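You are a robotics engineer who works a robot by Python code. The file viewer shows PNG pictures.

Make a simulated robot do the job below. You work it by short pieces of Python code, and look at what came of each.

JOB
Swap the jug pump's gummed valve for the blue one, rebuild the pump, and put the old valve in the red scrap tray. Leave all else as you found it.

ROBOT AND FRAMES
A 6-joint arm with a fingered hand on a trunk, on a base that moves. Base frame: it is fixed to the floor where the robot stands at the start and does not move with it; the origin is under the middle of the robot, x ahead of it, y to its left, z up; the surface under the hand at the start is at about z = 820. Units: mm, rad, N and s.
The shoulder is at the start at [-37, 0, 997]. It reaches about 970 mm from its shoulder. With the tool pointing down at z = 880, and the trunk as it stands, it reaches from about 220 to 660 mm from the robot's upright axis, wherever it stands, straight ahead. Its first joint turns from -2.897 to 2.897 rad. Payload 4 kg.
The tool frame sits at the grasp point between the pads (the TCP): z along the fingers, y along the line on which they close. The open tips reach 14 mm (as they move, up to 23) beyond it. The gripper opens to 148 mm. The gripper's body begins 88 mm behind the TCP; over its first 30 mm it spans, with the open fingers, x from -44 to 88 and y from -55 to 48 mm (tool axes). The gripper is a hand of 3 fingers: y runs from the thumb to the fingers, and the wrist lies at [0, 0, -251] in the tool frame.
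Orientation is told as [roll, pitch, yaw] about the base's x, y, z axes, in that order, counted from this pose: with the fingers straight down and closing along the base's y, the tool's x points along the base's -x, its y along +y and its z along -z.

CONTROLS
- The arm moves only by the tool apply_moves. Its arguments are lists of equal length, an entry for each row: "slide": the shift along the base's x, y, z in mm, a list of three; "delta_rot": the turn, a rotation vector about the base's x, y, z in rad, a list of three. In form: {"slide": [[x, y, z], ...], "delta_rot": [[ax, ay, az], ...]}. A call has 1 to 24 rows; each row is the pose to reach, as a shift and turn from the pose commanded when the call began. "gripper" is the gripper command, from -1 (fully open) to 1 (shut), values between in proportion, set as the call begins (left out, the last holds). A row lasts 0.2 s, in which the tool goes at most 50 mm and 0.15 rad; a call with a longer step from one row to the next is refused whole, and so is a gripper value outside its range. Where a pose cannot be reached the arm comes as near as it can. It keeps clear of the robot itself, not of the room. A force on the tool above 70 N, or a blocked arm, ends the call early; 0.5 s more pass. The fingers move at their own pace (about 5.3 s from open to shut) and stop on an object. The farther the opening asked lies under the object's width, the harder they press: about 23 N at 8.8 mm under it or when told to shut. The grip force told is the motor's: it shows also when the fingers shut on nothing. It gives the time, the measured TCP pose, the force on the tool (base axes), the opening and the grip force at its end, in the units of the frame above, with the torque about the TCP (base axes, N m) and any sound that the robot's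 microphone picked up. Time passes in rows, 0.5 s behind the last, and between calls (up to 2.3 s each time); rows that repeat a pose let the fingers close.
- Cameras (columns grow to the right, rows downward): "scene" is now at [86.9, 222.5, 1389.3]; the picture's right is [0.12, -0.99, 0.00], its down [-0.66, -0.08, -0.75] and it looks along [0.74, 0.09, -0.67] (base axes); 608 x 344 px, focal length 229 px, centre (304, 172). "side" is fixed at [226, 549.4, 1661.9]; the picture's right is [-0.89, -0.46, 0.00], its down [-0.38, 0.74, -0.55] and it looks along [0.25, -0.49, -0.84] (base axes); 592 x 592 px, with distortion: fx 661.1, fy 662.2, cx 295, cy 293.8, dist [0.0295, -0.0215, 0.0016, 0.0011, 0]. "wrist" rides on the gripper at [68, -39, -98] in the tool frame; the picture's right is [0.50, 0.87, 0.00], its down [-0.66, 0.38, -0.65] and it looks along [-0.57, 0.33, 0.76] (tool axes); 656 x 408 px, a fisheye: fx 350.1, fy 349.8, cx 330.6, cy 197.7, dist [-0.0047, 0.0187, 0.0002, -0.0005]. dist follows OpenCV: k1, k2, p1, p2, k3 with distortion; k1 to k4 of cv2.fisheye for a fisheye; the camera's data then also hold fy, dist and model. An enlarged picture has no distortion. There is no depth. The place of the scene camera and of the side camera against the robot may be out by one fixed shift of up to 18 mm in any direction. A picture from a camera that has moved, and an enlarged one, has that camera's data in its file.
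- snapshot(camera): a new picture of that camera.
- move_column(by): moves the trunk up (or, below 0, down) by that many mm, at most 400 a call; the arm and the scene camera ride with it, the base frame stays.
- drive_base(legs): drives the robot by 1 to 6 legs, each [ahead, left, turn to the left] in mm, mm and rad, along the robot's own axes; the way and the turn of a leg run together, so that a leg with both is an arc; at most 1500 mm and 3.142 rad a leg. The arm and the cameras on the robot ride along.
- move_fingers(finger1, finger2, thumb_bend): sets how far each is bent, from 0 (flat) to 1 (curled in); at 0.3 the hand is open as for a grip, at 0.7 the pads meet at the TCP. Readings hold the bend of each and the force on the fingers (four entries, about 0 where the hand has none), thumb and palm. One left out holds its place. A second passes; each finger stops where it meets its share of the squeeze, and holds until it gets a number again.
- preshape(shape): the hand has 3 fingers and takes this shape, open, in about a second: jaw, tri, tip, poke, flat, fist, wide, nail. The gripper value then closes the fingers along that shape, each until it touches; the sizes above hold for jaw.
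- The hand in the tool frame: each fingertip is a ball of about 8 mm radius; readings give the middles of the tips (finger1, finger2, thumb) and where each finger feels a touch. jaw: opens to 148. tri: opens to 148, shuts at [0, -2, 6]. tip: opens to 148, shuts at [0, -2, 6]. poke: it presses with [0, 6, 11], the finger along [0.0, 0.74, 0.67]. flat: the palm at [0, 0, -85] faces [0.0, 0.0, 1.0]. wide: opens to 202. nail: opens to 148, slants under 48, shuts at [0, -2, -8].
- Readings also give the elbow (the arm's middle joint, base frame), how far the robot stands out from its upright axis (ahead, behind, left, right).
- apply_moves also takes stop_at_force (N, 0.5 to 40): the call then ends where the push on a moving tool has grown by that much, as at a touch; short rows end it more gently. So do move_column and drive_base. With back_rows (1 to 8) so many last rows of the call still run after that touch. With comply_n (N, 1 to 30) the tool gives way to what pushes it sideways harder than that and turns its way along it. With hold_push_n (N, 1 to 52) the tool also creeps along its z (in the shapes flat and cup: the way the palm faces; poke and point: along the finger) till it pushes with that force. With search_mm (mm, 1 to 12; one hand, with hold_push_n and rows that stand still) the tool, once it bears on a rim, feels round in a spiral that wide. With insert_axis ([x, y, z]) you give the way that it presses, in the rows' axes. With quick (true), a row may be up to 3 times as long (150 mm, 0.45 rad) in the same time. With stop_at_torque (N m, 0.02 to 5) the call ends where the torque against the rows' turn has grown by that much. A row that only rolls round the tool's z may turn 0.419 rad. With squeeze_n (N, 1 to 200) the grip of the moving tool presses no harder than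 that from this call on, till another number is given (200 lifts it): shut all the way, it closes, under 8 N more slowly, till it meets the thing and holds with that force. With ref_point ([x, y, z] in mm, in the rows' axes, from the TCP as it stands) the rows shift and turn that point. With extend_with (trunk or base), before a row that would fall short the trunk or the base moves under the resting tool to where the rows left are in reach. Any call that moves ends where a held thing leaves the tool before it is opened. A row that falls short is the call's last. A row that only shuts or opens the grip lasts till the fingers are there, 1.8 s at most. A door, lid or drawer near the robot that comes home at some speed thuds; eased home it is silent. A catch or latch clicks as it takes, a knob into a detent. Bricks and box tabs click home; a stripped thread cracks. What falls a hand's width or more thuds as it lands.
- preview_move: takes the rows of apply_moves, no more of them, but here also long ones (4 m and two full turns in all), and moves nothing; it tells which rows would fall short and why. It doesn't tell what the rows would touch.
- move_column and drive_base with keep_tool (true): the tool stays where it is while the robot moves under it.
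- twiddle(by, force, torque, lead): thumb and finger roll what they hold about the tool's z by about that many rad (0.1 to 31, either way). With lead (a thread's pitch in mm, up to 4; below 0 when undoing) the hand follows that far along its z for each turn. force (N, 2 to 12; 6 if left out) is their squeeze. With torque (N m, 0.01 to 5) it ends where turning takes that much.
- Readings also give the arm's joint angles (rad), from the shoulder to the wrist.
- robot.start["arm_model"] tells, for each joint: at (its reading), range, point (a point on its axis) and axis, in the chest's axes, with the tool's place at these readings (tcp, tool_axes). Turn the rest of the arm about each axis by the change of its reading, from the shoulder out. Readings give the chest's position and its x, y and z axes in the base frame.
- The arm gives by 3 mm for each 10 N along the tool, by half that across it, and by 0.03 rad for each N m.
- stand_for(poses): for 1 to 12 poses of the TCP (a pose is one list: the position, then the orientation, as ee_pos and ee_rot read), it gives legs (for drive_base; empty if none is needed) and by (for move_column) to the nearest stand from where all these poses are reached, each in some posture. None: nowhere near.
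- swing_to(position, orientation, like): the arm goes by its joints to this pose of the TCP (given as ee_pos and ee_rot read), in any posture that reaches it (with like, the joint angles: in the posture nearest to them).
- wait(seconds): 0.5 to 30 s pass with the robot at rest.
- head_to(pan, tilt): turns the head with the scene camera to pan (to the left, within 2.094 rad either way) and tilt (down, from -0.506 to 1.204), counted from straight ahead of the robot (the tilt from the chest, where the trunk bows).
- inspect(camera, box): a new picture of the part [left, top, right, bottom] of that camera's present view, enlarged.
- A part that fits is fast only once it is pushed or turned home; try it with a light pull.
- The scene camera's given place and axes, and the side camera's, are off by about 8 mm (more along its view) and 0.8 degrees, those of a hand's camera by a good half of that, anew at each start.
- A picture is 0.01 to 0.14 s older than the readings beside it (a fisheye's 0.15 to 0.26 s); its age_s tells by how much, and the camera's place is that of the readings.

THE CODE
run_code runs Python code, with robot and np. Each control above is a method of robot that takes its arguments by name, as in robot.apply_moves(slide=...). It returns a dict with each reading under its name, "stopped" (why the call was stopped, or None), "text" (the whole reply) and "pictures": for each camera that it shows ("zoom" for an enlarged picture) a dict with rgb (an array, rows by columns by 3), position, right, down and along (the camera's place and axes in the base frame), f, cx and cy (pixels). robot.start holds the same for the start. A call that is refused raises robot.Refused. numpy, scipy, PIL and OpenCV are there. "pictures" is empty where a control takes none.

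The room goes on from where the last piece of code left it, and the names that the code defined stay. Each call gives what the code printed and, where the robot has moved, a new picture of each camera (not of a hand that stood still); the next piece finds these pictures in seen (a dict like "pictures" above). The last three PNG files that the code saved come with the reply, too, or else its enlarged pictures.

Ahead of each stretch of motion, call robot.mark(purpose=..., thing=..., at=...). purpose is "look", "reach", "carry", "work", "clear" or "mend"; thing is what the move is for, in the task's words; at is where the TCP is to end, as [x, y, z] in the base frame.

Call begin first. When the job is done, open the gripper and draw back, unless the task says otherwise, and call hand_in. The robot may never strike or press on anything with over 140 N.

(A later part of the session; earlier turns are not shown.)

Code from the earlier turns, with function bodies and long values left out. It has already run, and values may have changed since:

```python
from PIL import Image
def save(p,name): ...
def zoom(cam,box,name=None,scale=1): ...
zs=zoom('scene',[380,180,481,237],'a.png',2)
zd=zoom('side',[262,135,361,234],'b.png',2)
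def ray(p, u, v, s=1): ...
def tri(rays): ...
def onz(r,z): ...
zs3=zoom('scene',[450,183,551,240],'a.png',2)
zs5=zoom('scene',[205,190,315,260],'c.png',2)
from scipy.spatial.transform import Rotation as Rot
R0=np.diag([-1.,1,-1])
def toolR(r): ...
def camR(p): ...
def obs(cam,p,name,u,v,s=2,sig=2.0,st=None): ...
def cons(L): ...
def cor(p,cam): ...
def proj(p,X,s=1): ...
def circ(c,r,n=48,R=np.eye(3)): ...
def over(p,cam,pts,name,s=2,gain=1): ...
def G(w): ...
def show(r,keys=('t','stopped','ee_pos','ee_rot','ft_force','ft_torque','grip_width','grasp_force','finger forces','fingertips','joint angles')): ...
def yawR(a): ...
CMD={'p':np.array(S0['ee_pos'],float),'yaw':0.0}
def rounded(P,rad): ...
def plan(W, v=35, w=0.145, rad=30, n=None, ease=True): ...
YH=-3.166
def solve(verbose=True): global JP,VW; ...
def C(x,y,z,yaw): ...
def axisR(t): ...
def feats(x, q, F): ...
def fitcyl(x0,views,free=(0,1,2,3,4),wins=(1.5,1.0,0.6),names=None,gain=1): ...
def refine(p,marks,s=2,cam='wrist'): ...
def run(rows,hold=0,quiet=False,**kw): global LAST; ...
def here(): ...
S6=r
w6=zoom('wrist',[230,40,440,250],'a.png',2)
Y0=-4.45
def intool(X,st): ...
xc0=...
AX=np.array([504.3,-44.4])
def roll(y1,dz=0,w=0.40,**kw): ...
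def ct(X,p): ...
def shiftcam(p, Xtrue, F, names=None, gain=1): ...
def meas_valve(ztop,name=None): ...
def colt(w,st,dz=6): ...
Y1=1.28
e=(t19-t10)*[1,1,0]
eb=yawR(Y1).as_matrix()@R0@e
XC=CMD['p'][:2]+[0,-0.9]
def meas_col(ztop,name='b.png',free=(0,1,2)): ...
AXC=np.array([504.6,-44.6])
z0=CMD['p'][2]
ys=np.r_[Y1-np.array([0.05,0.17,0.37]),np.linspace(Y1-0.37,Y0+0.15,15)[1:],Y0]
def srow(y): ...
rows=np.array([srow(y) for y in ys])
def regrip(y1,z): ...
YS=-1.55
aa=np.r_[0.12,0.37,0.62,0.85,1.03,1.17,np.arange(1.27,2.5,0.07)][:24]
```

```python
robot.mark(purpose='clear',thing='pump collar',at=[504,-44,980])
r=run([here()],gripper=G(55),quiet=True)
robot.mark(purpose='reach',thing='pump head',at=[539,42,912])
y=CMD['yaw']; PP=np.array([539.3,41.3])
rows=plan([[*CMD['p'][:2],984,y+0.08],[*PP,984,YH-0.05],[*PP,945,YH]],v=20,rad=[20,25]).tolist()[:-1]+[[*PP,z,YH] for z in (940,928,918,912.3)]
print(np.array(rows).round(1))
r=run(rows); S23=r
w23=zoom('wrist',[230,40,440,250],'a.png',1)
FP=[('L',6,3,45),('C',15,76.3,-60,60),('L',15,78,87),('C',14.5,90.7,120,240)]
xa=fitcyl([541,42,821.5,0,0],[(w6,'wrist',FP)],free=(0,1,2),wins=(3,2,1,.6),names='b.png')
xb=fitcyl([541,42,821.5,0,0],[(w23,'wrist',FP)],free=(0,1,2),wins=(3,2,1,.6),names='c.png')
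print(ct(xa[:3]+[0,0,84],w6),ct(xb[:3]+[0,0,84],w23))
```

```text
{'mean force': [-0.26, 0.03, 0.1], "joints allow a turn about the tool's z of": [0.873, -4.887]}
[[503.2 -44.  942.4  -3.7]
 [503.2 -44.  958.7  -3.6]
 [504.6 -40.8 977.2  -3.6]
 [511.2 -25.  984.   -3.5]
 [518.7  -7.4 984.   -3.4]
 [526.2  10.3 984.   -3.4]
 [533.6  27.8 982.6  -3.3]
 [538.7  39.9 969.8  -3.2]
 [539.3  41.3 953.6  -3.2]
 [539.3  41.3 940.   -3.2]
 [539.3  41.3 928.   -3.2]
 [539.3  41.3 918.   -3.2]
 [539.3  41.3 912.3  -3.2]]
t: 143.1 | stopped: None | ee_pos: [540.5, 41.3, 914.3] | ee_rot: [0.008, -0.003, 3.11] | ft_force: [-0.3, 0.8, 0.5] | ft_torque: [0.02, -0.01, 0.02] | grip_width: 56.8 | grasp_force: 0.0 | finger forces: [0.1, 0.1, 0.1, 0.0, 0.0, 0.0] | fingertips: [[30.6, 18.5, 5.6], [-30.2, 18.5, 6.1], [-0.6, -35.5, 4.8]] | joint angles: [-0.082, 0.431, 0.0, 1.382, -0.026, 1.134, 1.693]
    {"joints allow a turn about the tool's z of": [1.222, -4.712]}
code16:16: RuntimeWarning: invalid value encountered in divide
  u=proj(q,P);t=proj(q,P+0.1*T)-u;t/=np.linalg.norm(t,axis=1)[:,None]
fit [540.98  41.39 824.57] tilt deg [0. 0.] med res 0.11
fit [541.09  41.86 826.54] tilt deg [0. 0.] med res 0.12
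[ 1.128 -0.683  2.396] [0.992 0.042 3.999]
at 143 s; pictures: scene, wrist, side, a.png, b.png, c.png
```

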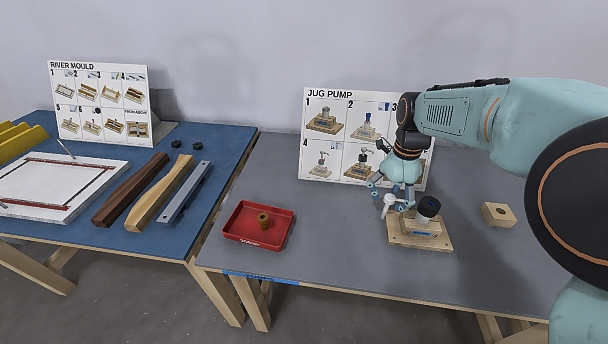

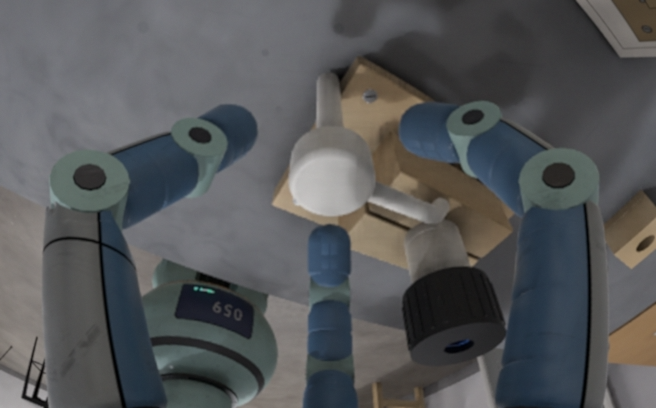

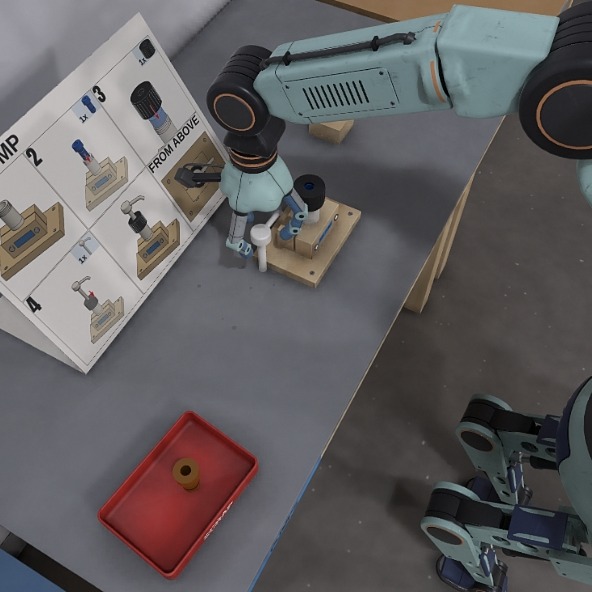

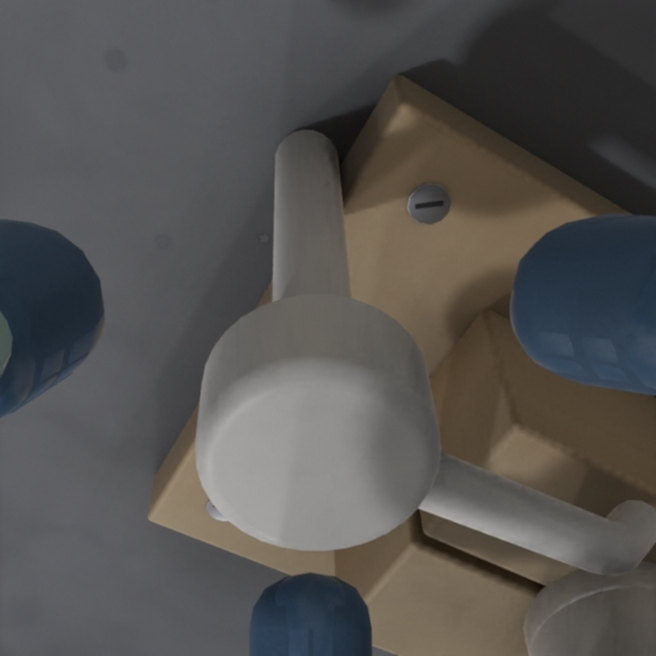

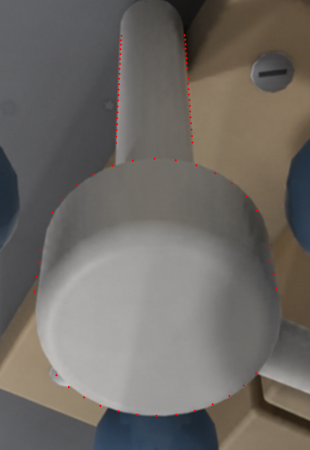

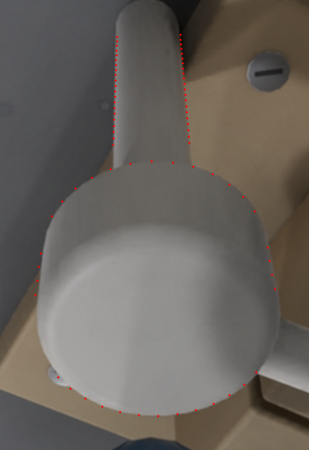

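```python
dr=Rot.from_matrix(toolR(S6)@toolR(S23).T).as_rotvec(); print(dr)
d=np.array([0,-0.5,-1.4])
r=robot.apply_moves(slide=[d.tolist()]*7,delta_rot=[dr.tolist()]*7,gripper=1); CMD['p']=CMD['p']+d; show(r); print(r.get('touch'))
assert r['grasp_force']>15 and 22<r['grip_width']<30
robot.mark(purpose='carry',thing='pump head',at=[504.5,-44,986])
p=CMD['p'].copy()
rows=[[p[0],p[1]+0.5,p[2]+4,YH],[p[0],p[1]+1.5,p[2]+14,YH]]; CMD['p']=np.array(rows[-1][:3])
rows+=plan([[p[0],p[1]+3,1056,YH],[504.5,-44,1056,YH],[504.5,-44,1041,YH]],v=26,rad=[48,14])[1:].tolist(); CMD['p']=p
print(np.array(rows).round(1))
r=run(rows,hold=1); S24=r
w24=zoom('wrist',[230,40,440,250],'a.png',2); s24=zoom('scene',[390,160,491,217],'b.png',2); d24=zoom('side',[262,115,361,214])
```

```text
[ 0.009 -0.005  0.008]
t: 145.0 | stopped: None | ee_pos: [539.1, 41.4, 912.1] | ee_rot: [-0.002, 0.005, 3.12] | ft_force: [-0.8, -0.9, -0.1] | ft_torque: [-0.01, 0.0, 0.0] | grip_width: 27.5 | grasp_force: 22.7 | finger forces: [19.7, 19.9, 0.0, 0.0, 20.3, 0.1] | fingertips: [[17.4, 10.0, 4.6], [-17.1, 10.5, 5.0], [0.1, -18.9, 4.3]] | joint angles: [-0.079, 0.428, 0.0, 1.395, -0.016, 1.119, 1.677]
[[11.6, 7.7, 4.2], [-13.1, 7.9, 5.2], [0.1, -13.4, 5.0]]
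[[ 539.3   41.3  914.9   -3.2]
 [ 539.3   42.3  924.9   -3.2]
 [ 539.3   42.7  957.7   -3.2]
 [ 539.3   43.   982.9   -3.2]
 [ 539.3   43.2 1008.2   -3.2]
 [ 537.6   39.4 1032.9   -3.2]
 [ 531.4   23.7 1050.9   -3.2]
 [ 522.3    0.9 1056.    -3.2]
 [ 513.   -22.5 1056.    -3.2]
 [ 505.5  -41.4 1051.7   -3.2]
 [ 504.5  -44.  1041.    -3.2]]
t: 147.7 | stopped: None | ee_pos: [504.5, -42.9, 1042.1] | ee_rot: [-0.002, 0.005, 3.12] | ft_force: [0.0, 0.0, -0.1] | ft_torque: [0.01, 0.03, -0.01] | grip_width: 27.9 | grasp_force: 23.2 | finger forces: [20.4, 19.8, 0.1, 0.0, 19.4, 0.0] | fingertips: [[17.4, 10.0, 4.6], [-17.1, 10.5, 5.0], [0.1, -18.9, 4.3]] | joint angles: [0.093, 0.25, 0.0, 1.306, 0.021, 1.386, 1.497]
    {'touch': [[12.0, 8.1, 5.2], [-13.3, 8.2, 4.3], [0.1, -14.2, 5.0]], "joints allow a turn about the tool's z of": [1.396, -4.363]}
at 148 s; pictures: scene, wrist, side, a.png, b.png
```

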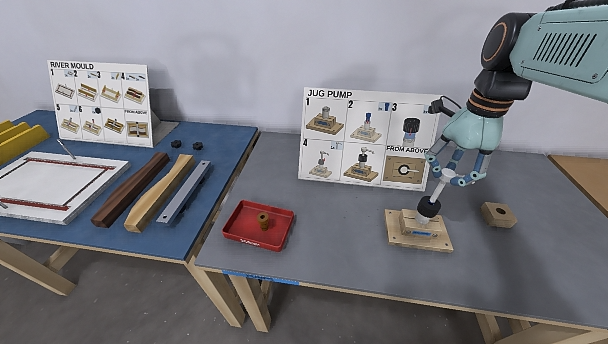

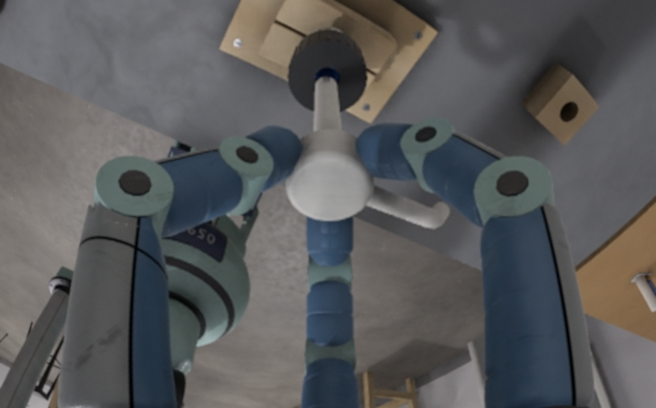

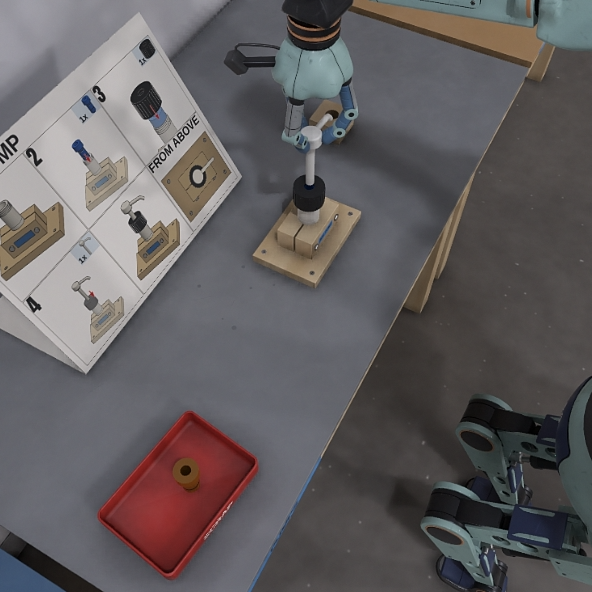

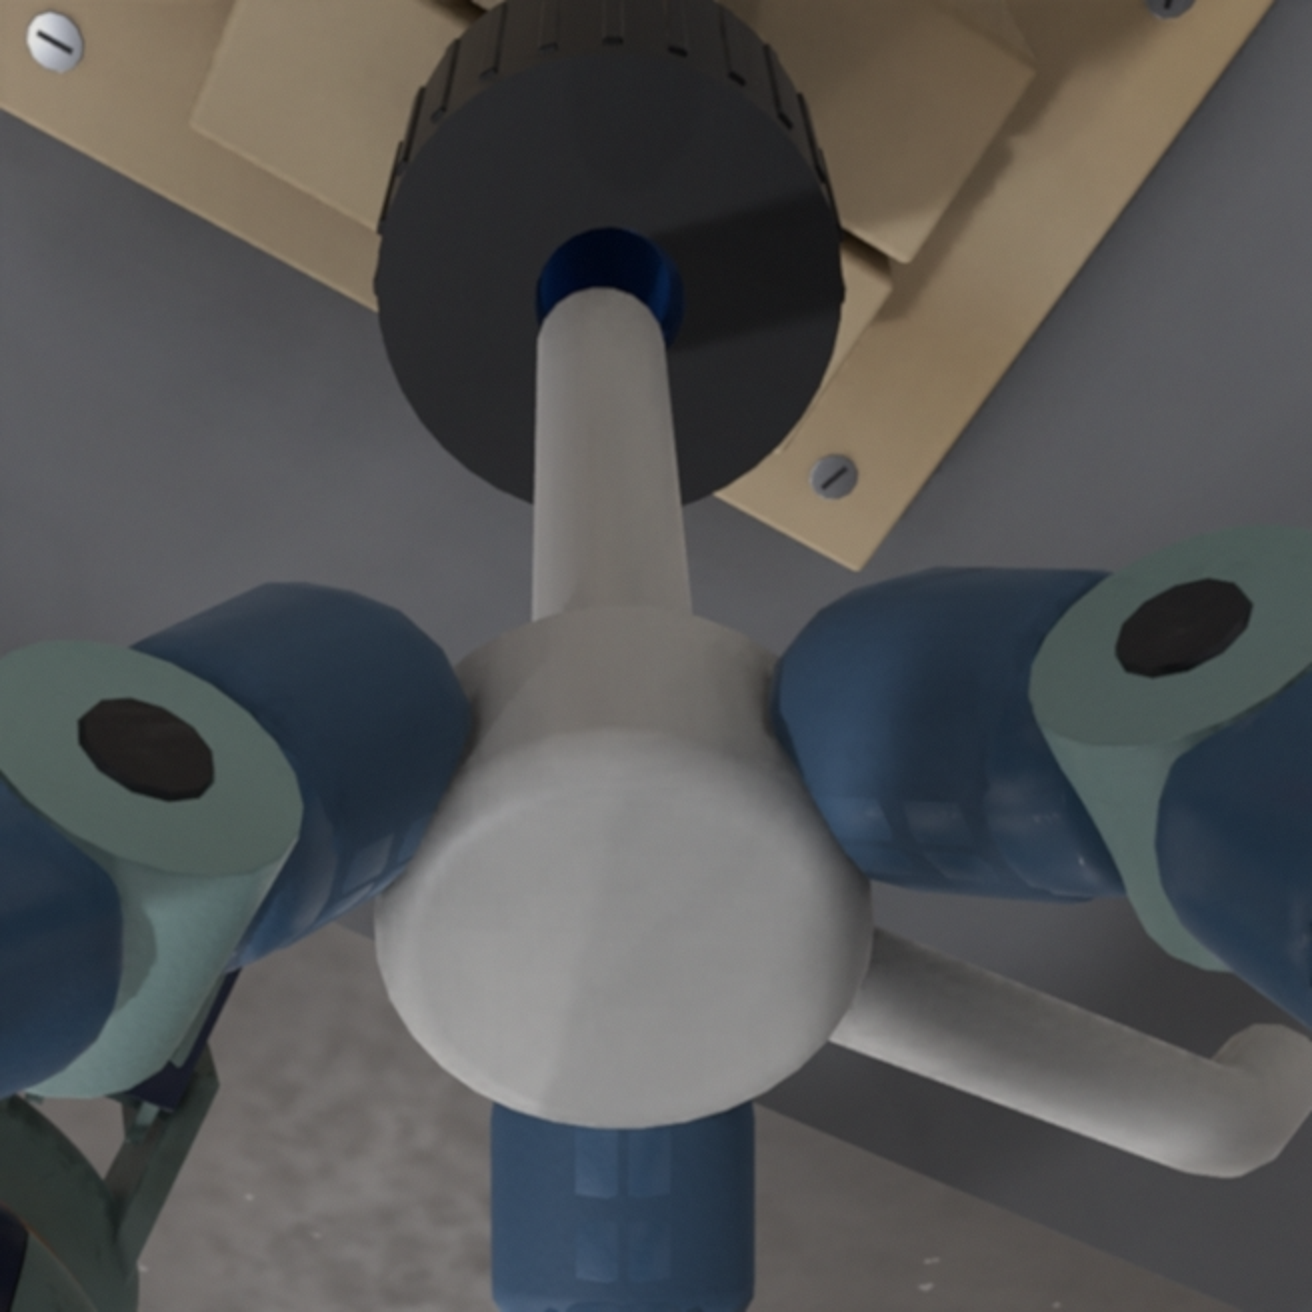

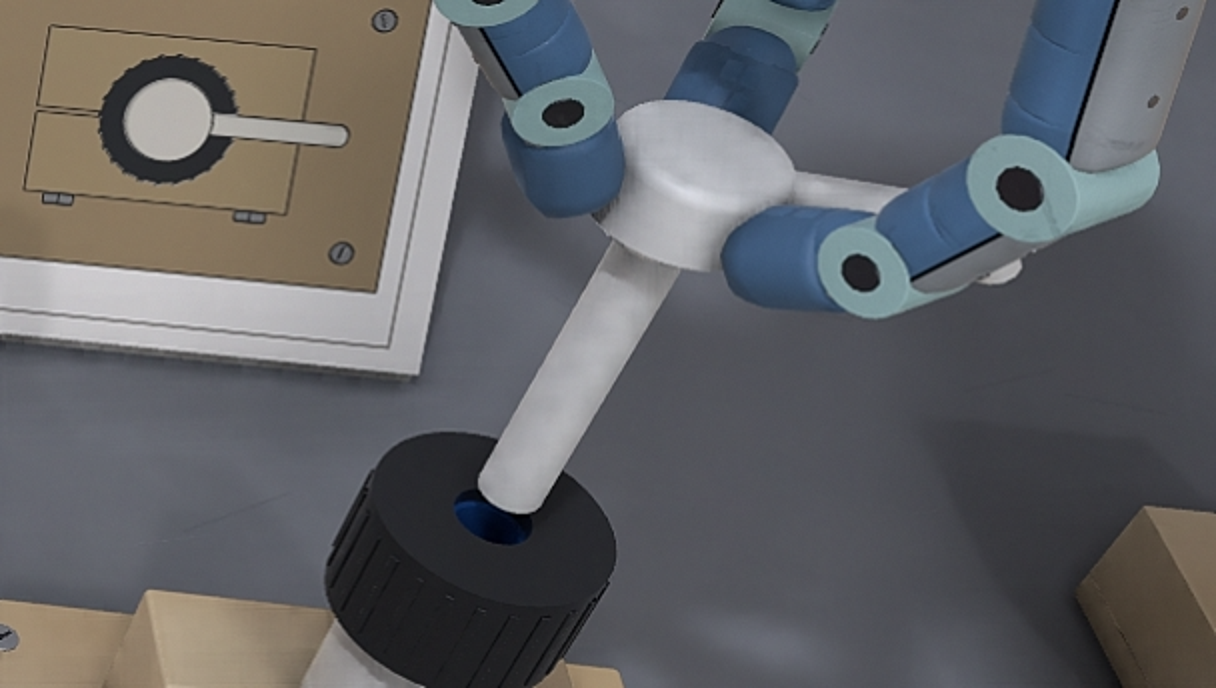

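```python
xh=fitcyl([*xc0[:2],944.2,0,0],[(s24,'scene',[('C',23.2,0,-140,140),('C',7.25,0,-100,100)]),(d24,'side',[('C',23.2,0,-140,140),('C',7.25,0,-100,100)])],free=(0,1,2))
q24=shiftcam(w24,xh[:3],[('C',23.2,0,60,150),('C',23.2,0,-150,-60),('C',7.25,0,-90,90)])
FS2=[('L',6,3,52),('C',6,0,-70,70)]
xs=fitcyl([504.6,-43.2,952.5,0,0],[(s24,'scene',FS2+[('C',15,76.3,-30,30)]),(d24,'side',FS2),(q24,None,[('L',6,3,45),('C',6,0.8,-70,70)])],names='a.png',wins=(2,1,0.6))
print(xs[:3]-xh[:3])
xs2=fitcyl([504.6,-43.2,952.5,0,0],[(s24,'scene',[('L',6,2,12),('C',6,0,-70,70)]),(d24,'side',[('L',6,2,12),('C',6,0,-70,70)]),(q24,None,[('L',6,2,12)])],free=(0,1,2),wins=(2,1,0.6)); print(xs2[:3]-xh[:3])
print(tri([ray(cor(s24,'scene'),706,158,2),ray(q24,626,950,2)]))
zz=zoom('wrist',[295,50,360,115]); im=(255*(zz['rgb']/255.)**0.55).astype(np.uint8); Image.fromarray(im).save('b.png')
```

```text
fit [505.34 -43.2  944.24] tilt deg [0. 0.] med res 0.08
fit [504.63 -43.82 944.24] tilt deg [0. 0.] med res 0.08
fit [504.15 -42.71 953.52] tilt deg [ 0.91 -0.92] med res 0.1
[-1.19   0.491  9.281]
fit [504.27 -42.87 953.42] tilt deg [0. 0.] med res 0.1
[-1.074  0.34   9.177]
(array([ 504.793,  -44.268, 1044.897]), [0.2, 0.2])
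at 148 s; pictures: a.png, b.png
```

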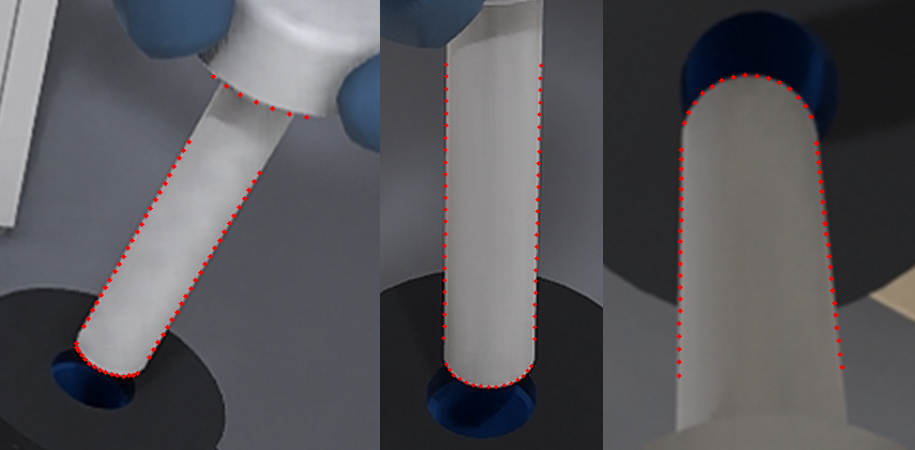

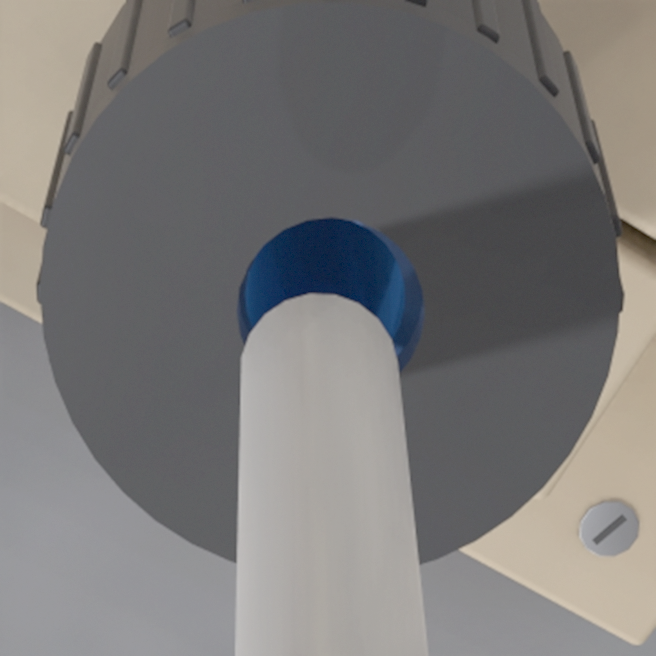

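```python
dxy=np.array([-0.25,1.4]); om=[-0.016,-0.012,0]
zs_=[-3.5,-7,-9.5,-11.5,-13,-14.5,-16.5,-20,-25,-30,-35,-40,-44,-47,-49.5,-51.5,-53,-54.5,-56]
r=robot.apply_moves(slide=[[*dxy.tolist(),z] for z in zs_],delta_rot=[om]*len(zs_),stop_at_force=4); show(r); print(r.get('heard')); LAST=r
CMD['p']=np.r_[CMD['p'][:2]+dxy, r['ee_pos'][2] if r['stopped'] else CMD['p'][2]+zs_[-1]]; print(CMD)
FH=[('C',15,-15.3,-30,30),('C',14.5,-0.9,130,230)]
def meas_head(z,name='a.png'):
    s=zoom('scene',[385,165,486,222],name,2); d=zoom('side',[262,135,361,234])
    return fitcyl([*xc0[:2],z,0,0],[(s,'scene',FH+[('L',6,-33,-42)]),(d,'side',FH+[('L',6,-36,-42)])],free=(0,1,2),wins=(3,2,1,.6))
x=meas_head(r['ee_pos'][2]+3)
xh0=fitcyl([*xc0[:2],989.5,0,0],[(zs,'scene',FH+[('L',6,-33,-42)]),(zd,'side',FH+[('L',6,-36,-42)])],free=(0,1,2),wins=(3,2,1,.6))
```

```text
t: 151.7 | stopped: None | ee_pos: [505.4, -42.5, 987.3] | ee_rot: [0.011, 0.02, 3.119] | ft_force: [-0.7, 0.9, 2.5] | ft_torque: [0.0, 0.02, -0.02] | grip_width: 27.9 | grasp_force: 23.1 | finger forces: [20.7, 21.1, 0.0, 0.1, 18.9, 0.0] | fingertips: [[16.1, 9.6, 4.8], [-17.1, 10.5, 5.0], [0.1, -18.9, 4.3]] | joint angles: [0.082, 0.262, 0.0, 1.445, 0.007, 1.216, 1.511]
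None
{'p': array([504.25, -42.6 , 985.  ]), 'yaw': -3.166}
fit [505.78 -42.89 991.58] tilt deg [0. 0.] med res 0.12
fit [505.24 -43.   990.63] tilt deg [0. 0.] med res 0.1
at 152 s; pictures: scene, wrist, side, a.png
```

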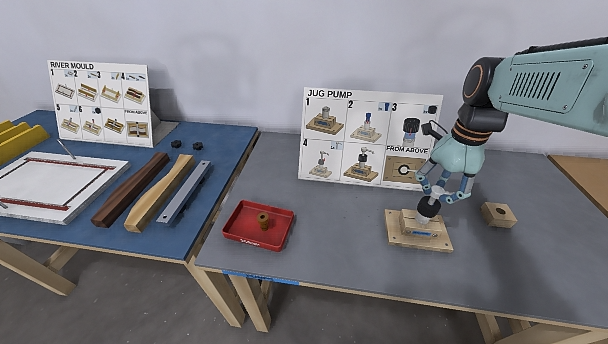

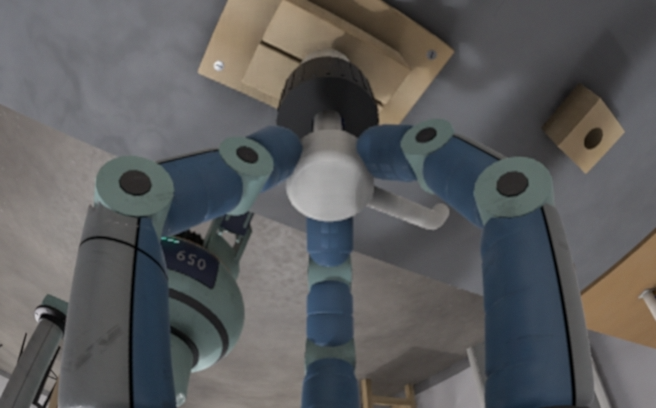

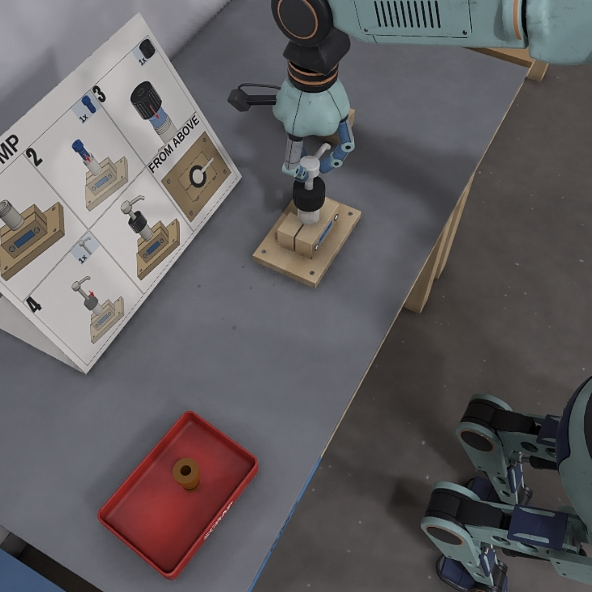

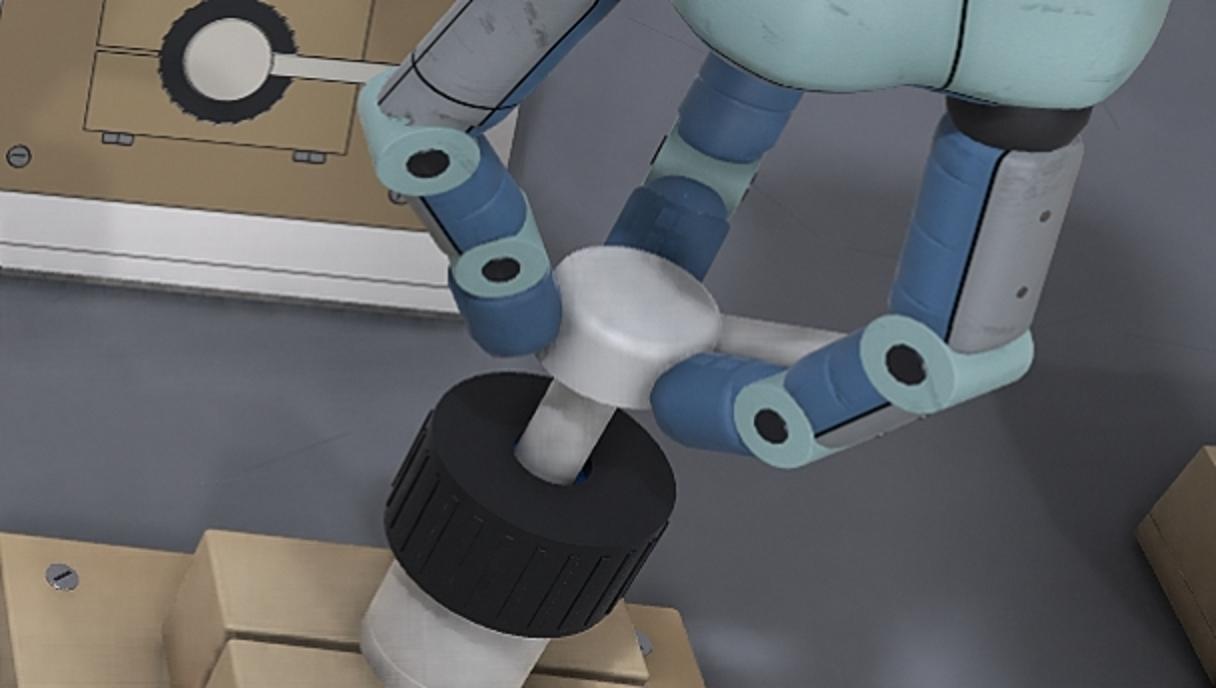

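```python
robot.mark(purpose='work',thing='pump head',at=[504.5,-43,985])
p=CMD['p'].copy()
r=run([[*p[:2],p[2]-d,YH] for d in np.arange(1.3,13.1,1.3)],stop_at_force=20); print(CMD)
x=meas_head(990.3)
```

```text
t: 154.2 | stopped: stopped in row 10: the force on the tool changed by as much as was asked; the commanded pose now lies on the row's line, as far along as the tool got | ee_pos: [504.8, -42.9, 985.8] | ee_rot: [0.012, 0.027, 3.117] | ft_force: [0.7, -0.2, 2.7] | ft_torque: [-0.01, 0.04, -0.01] | grip_width: 28.7 | grasp_force: 23.1 | finger forces: [21.5, 21.4, 0.0, 0.0, 21.4, 0.1] | fingertips: [[16.9, 10.4, 5.6], [-17.1, 10.5, 5.0], [0.1, -18.9, 4.3]] | joint angles: [0.082, 0.257, 0.0, 1.457, 0.005, 1.203, 1.513]
    {'touch': [[12.6, 8.7, 5.4], [-13.5, 8.4, 5.0], [0.2, -13.9, 3.8]], "joints allow a turn about the tool's z of": [1.396, -4.538], 'heard': 'snap'}
{'p': array([504.25, -42.6 , 985.8 ]), 'yaw': -3.166}
fit [505.17 -43.02 990.71] tilt deg [0. 0.] med res 0.09
at 154 s; pictures: scene, wrist, side, a.png
```

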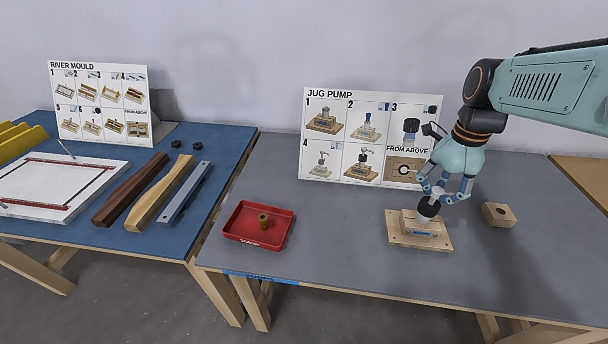

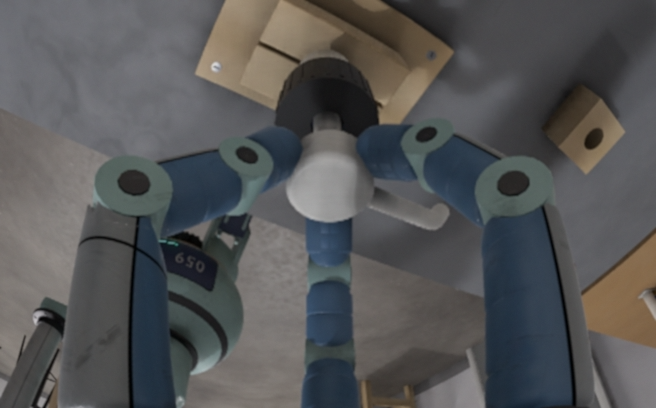

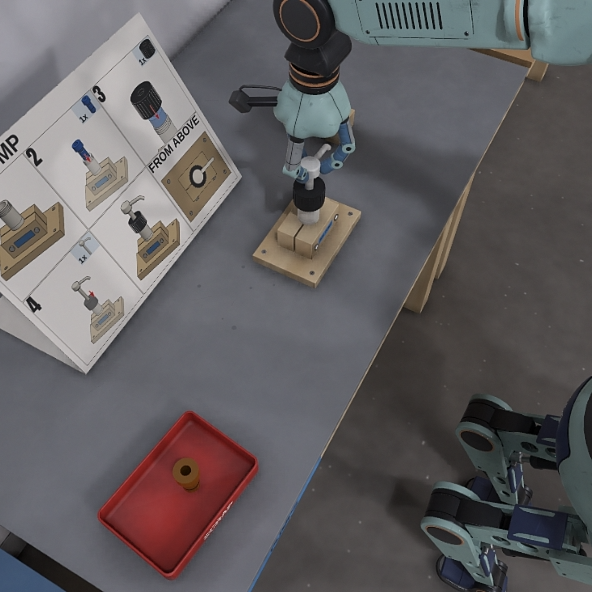

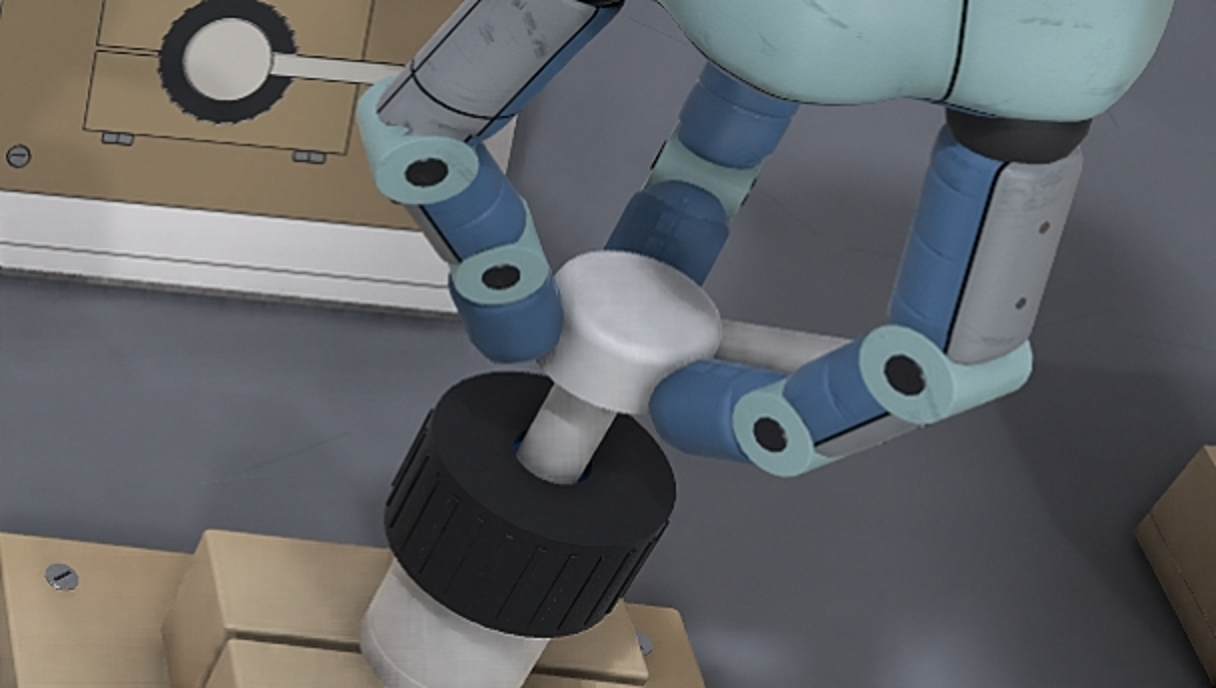

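```python
p=CMD['p'].copy()
r=run([[*p[:2],p[2]+d,YH] for d in (1,1.9,2.4)],hold=1)
if r['ft_force'][2]>-2 and 'heard' not in r:
    r=run([[*p[:2],p[2]+3.3,YH]],hold=1)
x=meas_head(990.6)
```

```text
t: 155.0 | stopped: None | ee_pos: [504.9, -42.7, 986.1] | ee_rot: [0.017, 0.017, 3.118] | ft_force: [0.1, -3.3, -2.1] | ft_torque: [-0.04, 0.01, -0.04] | grip_width: 28.5 | grasp_force: 23.4 | finger forces: [21.5, 21.0, 0.0, 0.0, 20.2, 0.2] | fingertips: [[16.9, 10.4, 5.6], [-17.1, 10.5, 5.0], [0.1, -18.9, 4.3]] | joint angles: [0.079, 0.262, 0.0, 1.447, 0.002, 1.216, 1.517]
    {'touch': [[12.2, 7.5, 5.5], [-13.0, 8.4, 4.8], [0.0, -14.6, 3.6]], "joints allow a turn about the tool's z of": [1.396, -4.538]}
fit [505.2  -42.95 990.72] tilt deg [0. 0.] med res 0.08
at 155 s; pictures: scene, wrist, side, a.png
```

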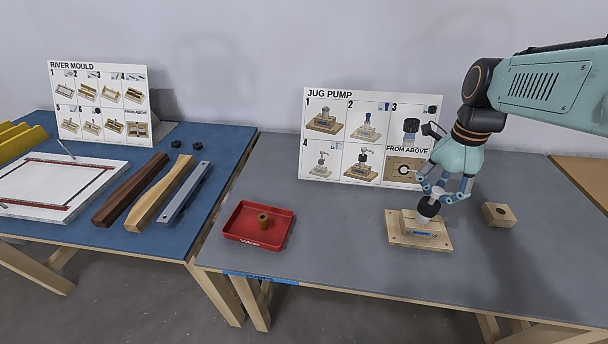

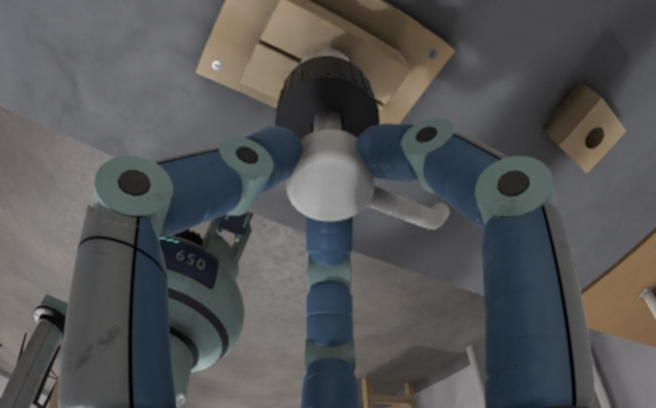

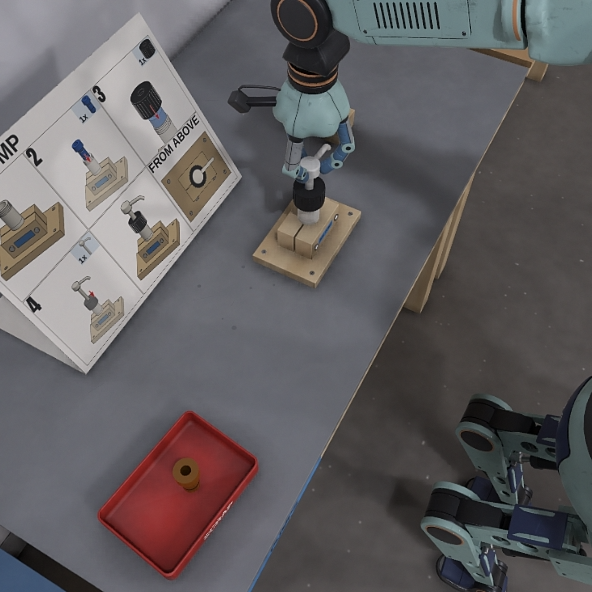

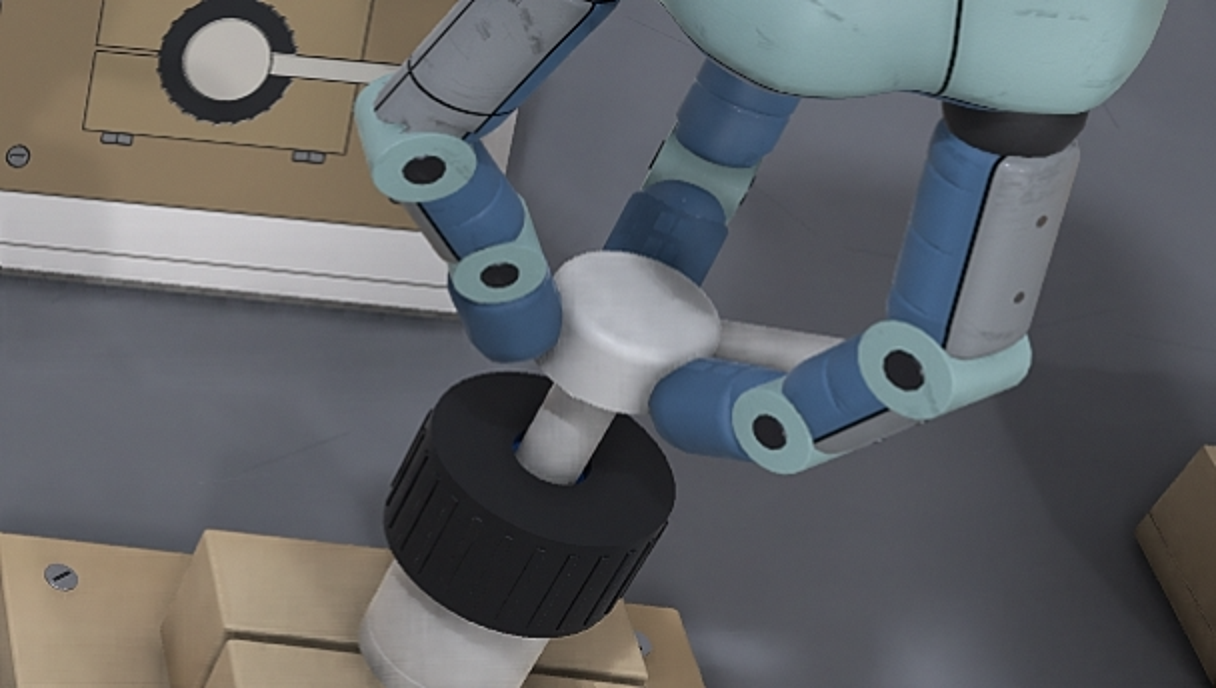

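```python
robot.mark(purpose='clear',thing='pump head',at=[420,-170,1085])
p=CMD['p'].copy()
rows=[here()]*3+plan([[*p[:2],1075,YH],[420,-170,1085,YH-0.3]],v=24,rad=[45]).tolist()
r=run(rows,gripper=-1)
sf=zoom('scene',[380,180,481,237]); df=zoom('side',[262,135,361,234])
Image.fromarray(np.hstack([zs['rgb'],sf['rgb']])).save('a.png'); Image.fromarray(np.hstack([zd['rgb'],df['rgb']])).save('b.png')
tf=zoom('scene',[205,190,315,260]); bf=zoom('scene',[450,183,551,240])
Image.fromarray(np.vstack([np.hstack([zs5['rgb'],tf['rgb']]),np.hstack([zs3['rgb'],bf['rgb']])])).save('c.png')
x=meas_head(990.6,None)
```

```text
t: 159.7 | stopped: None | ee_pos: [419.9, -168.2, 1082.8] | ee_rot: [0.007, 0.019, 2.821] | ft_force: [-0.3, -0.2, 0.7] | ft_torque: [0.01, -0.04, 0.01] | grip_width: 146.6 | grasp_force: 0.0 | finger forces: [0.1, 0.0, 0.0, 0.1, 0.0, 0.0] | fingertips: [[70.7, 40.8, 5.8], [-71.1, 40.7, 5.6], [0.5, -81.9, 4.9]] | joint angles: [0.414, 0.082, 0.0, 1.454, 0.077, 1.403, 1.475]
    {"joints allow a turn about the tool's z of": [1.396, -4.363]}
fit [505.21 -42.96 990.67] tilt deg [0. 0.] med res 0.1
at 160 s; pictures: scene, wrist, side, a.png, b.png, c.png
```

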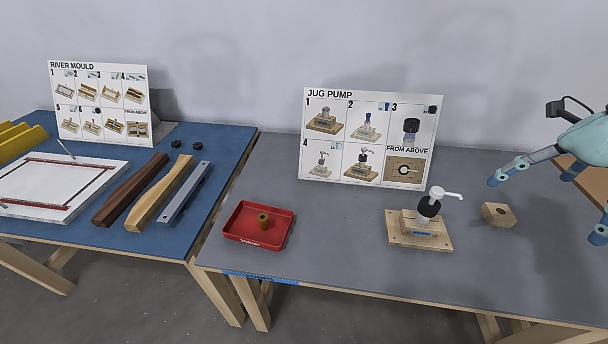

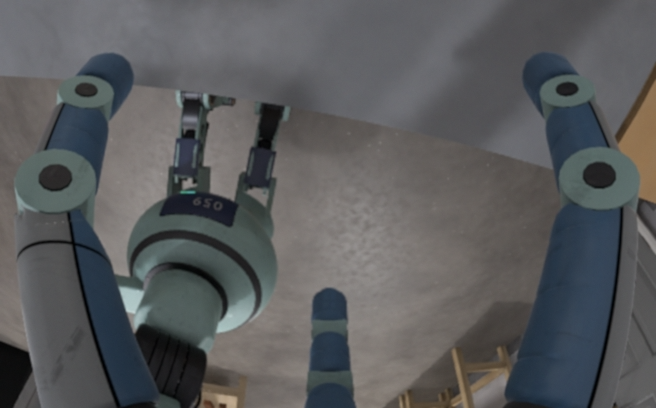

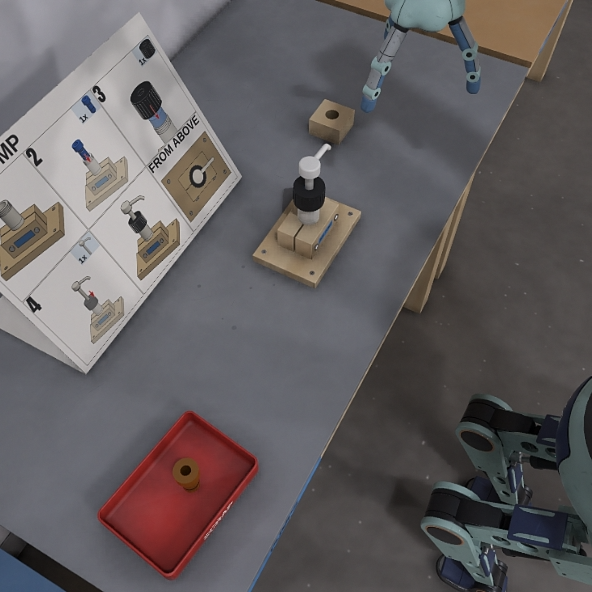

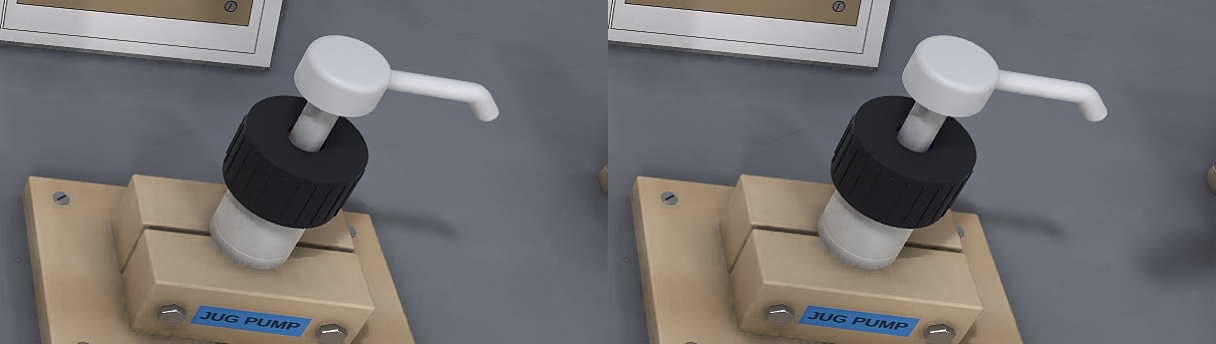

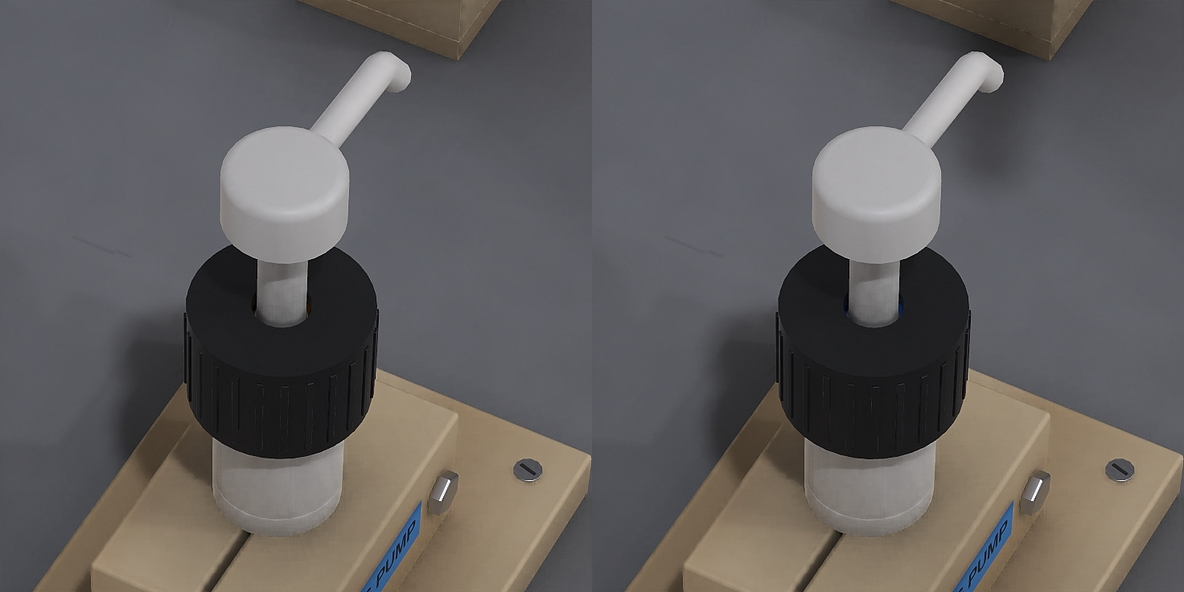

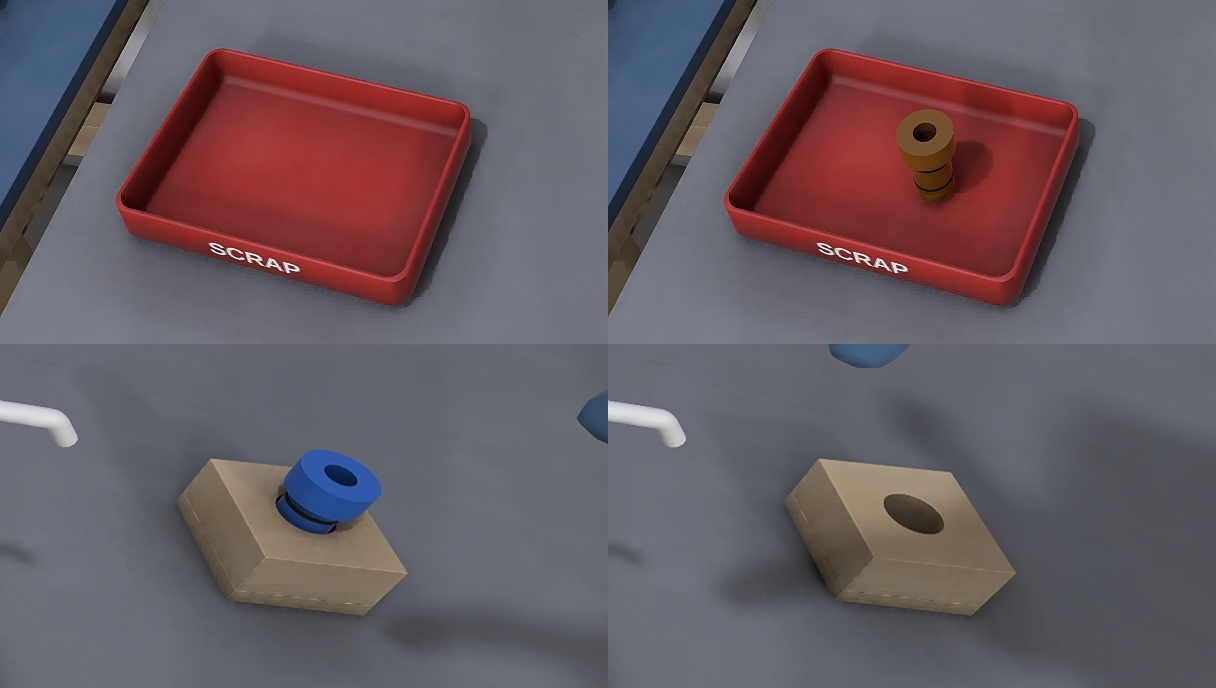

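Request:
hand_in()

```text
Handed in.
```

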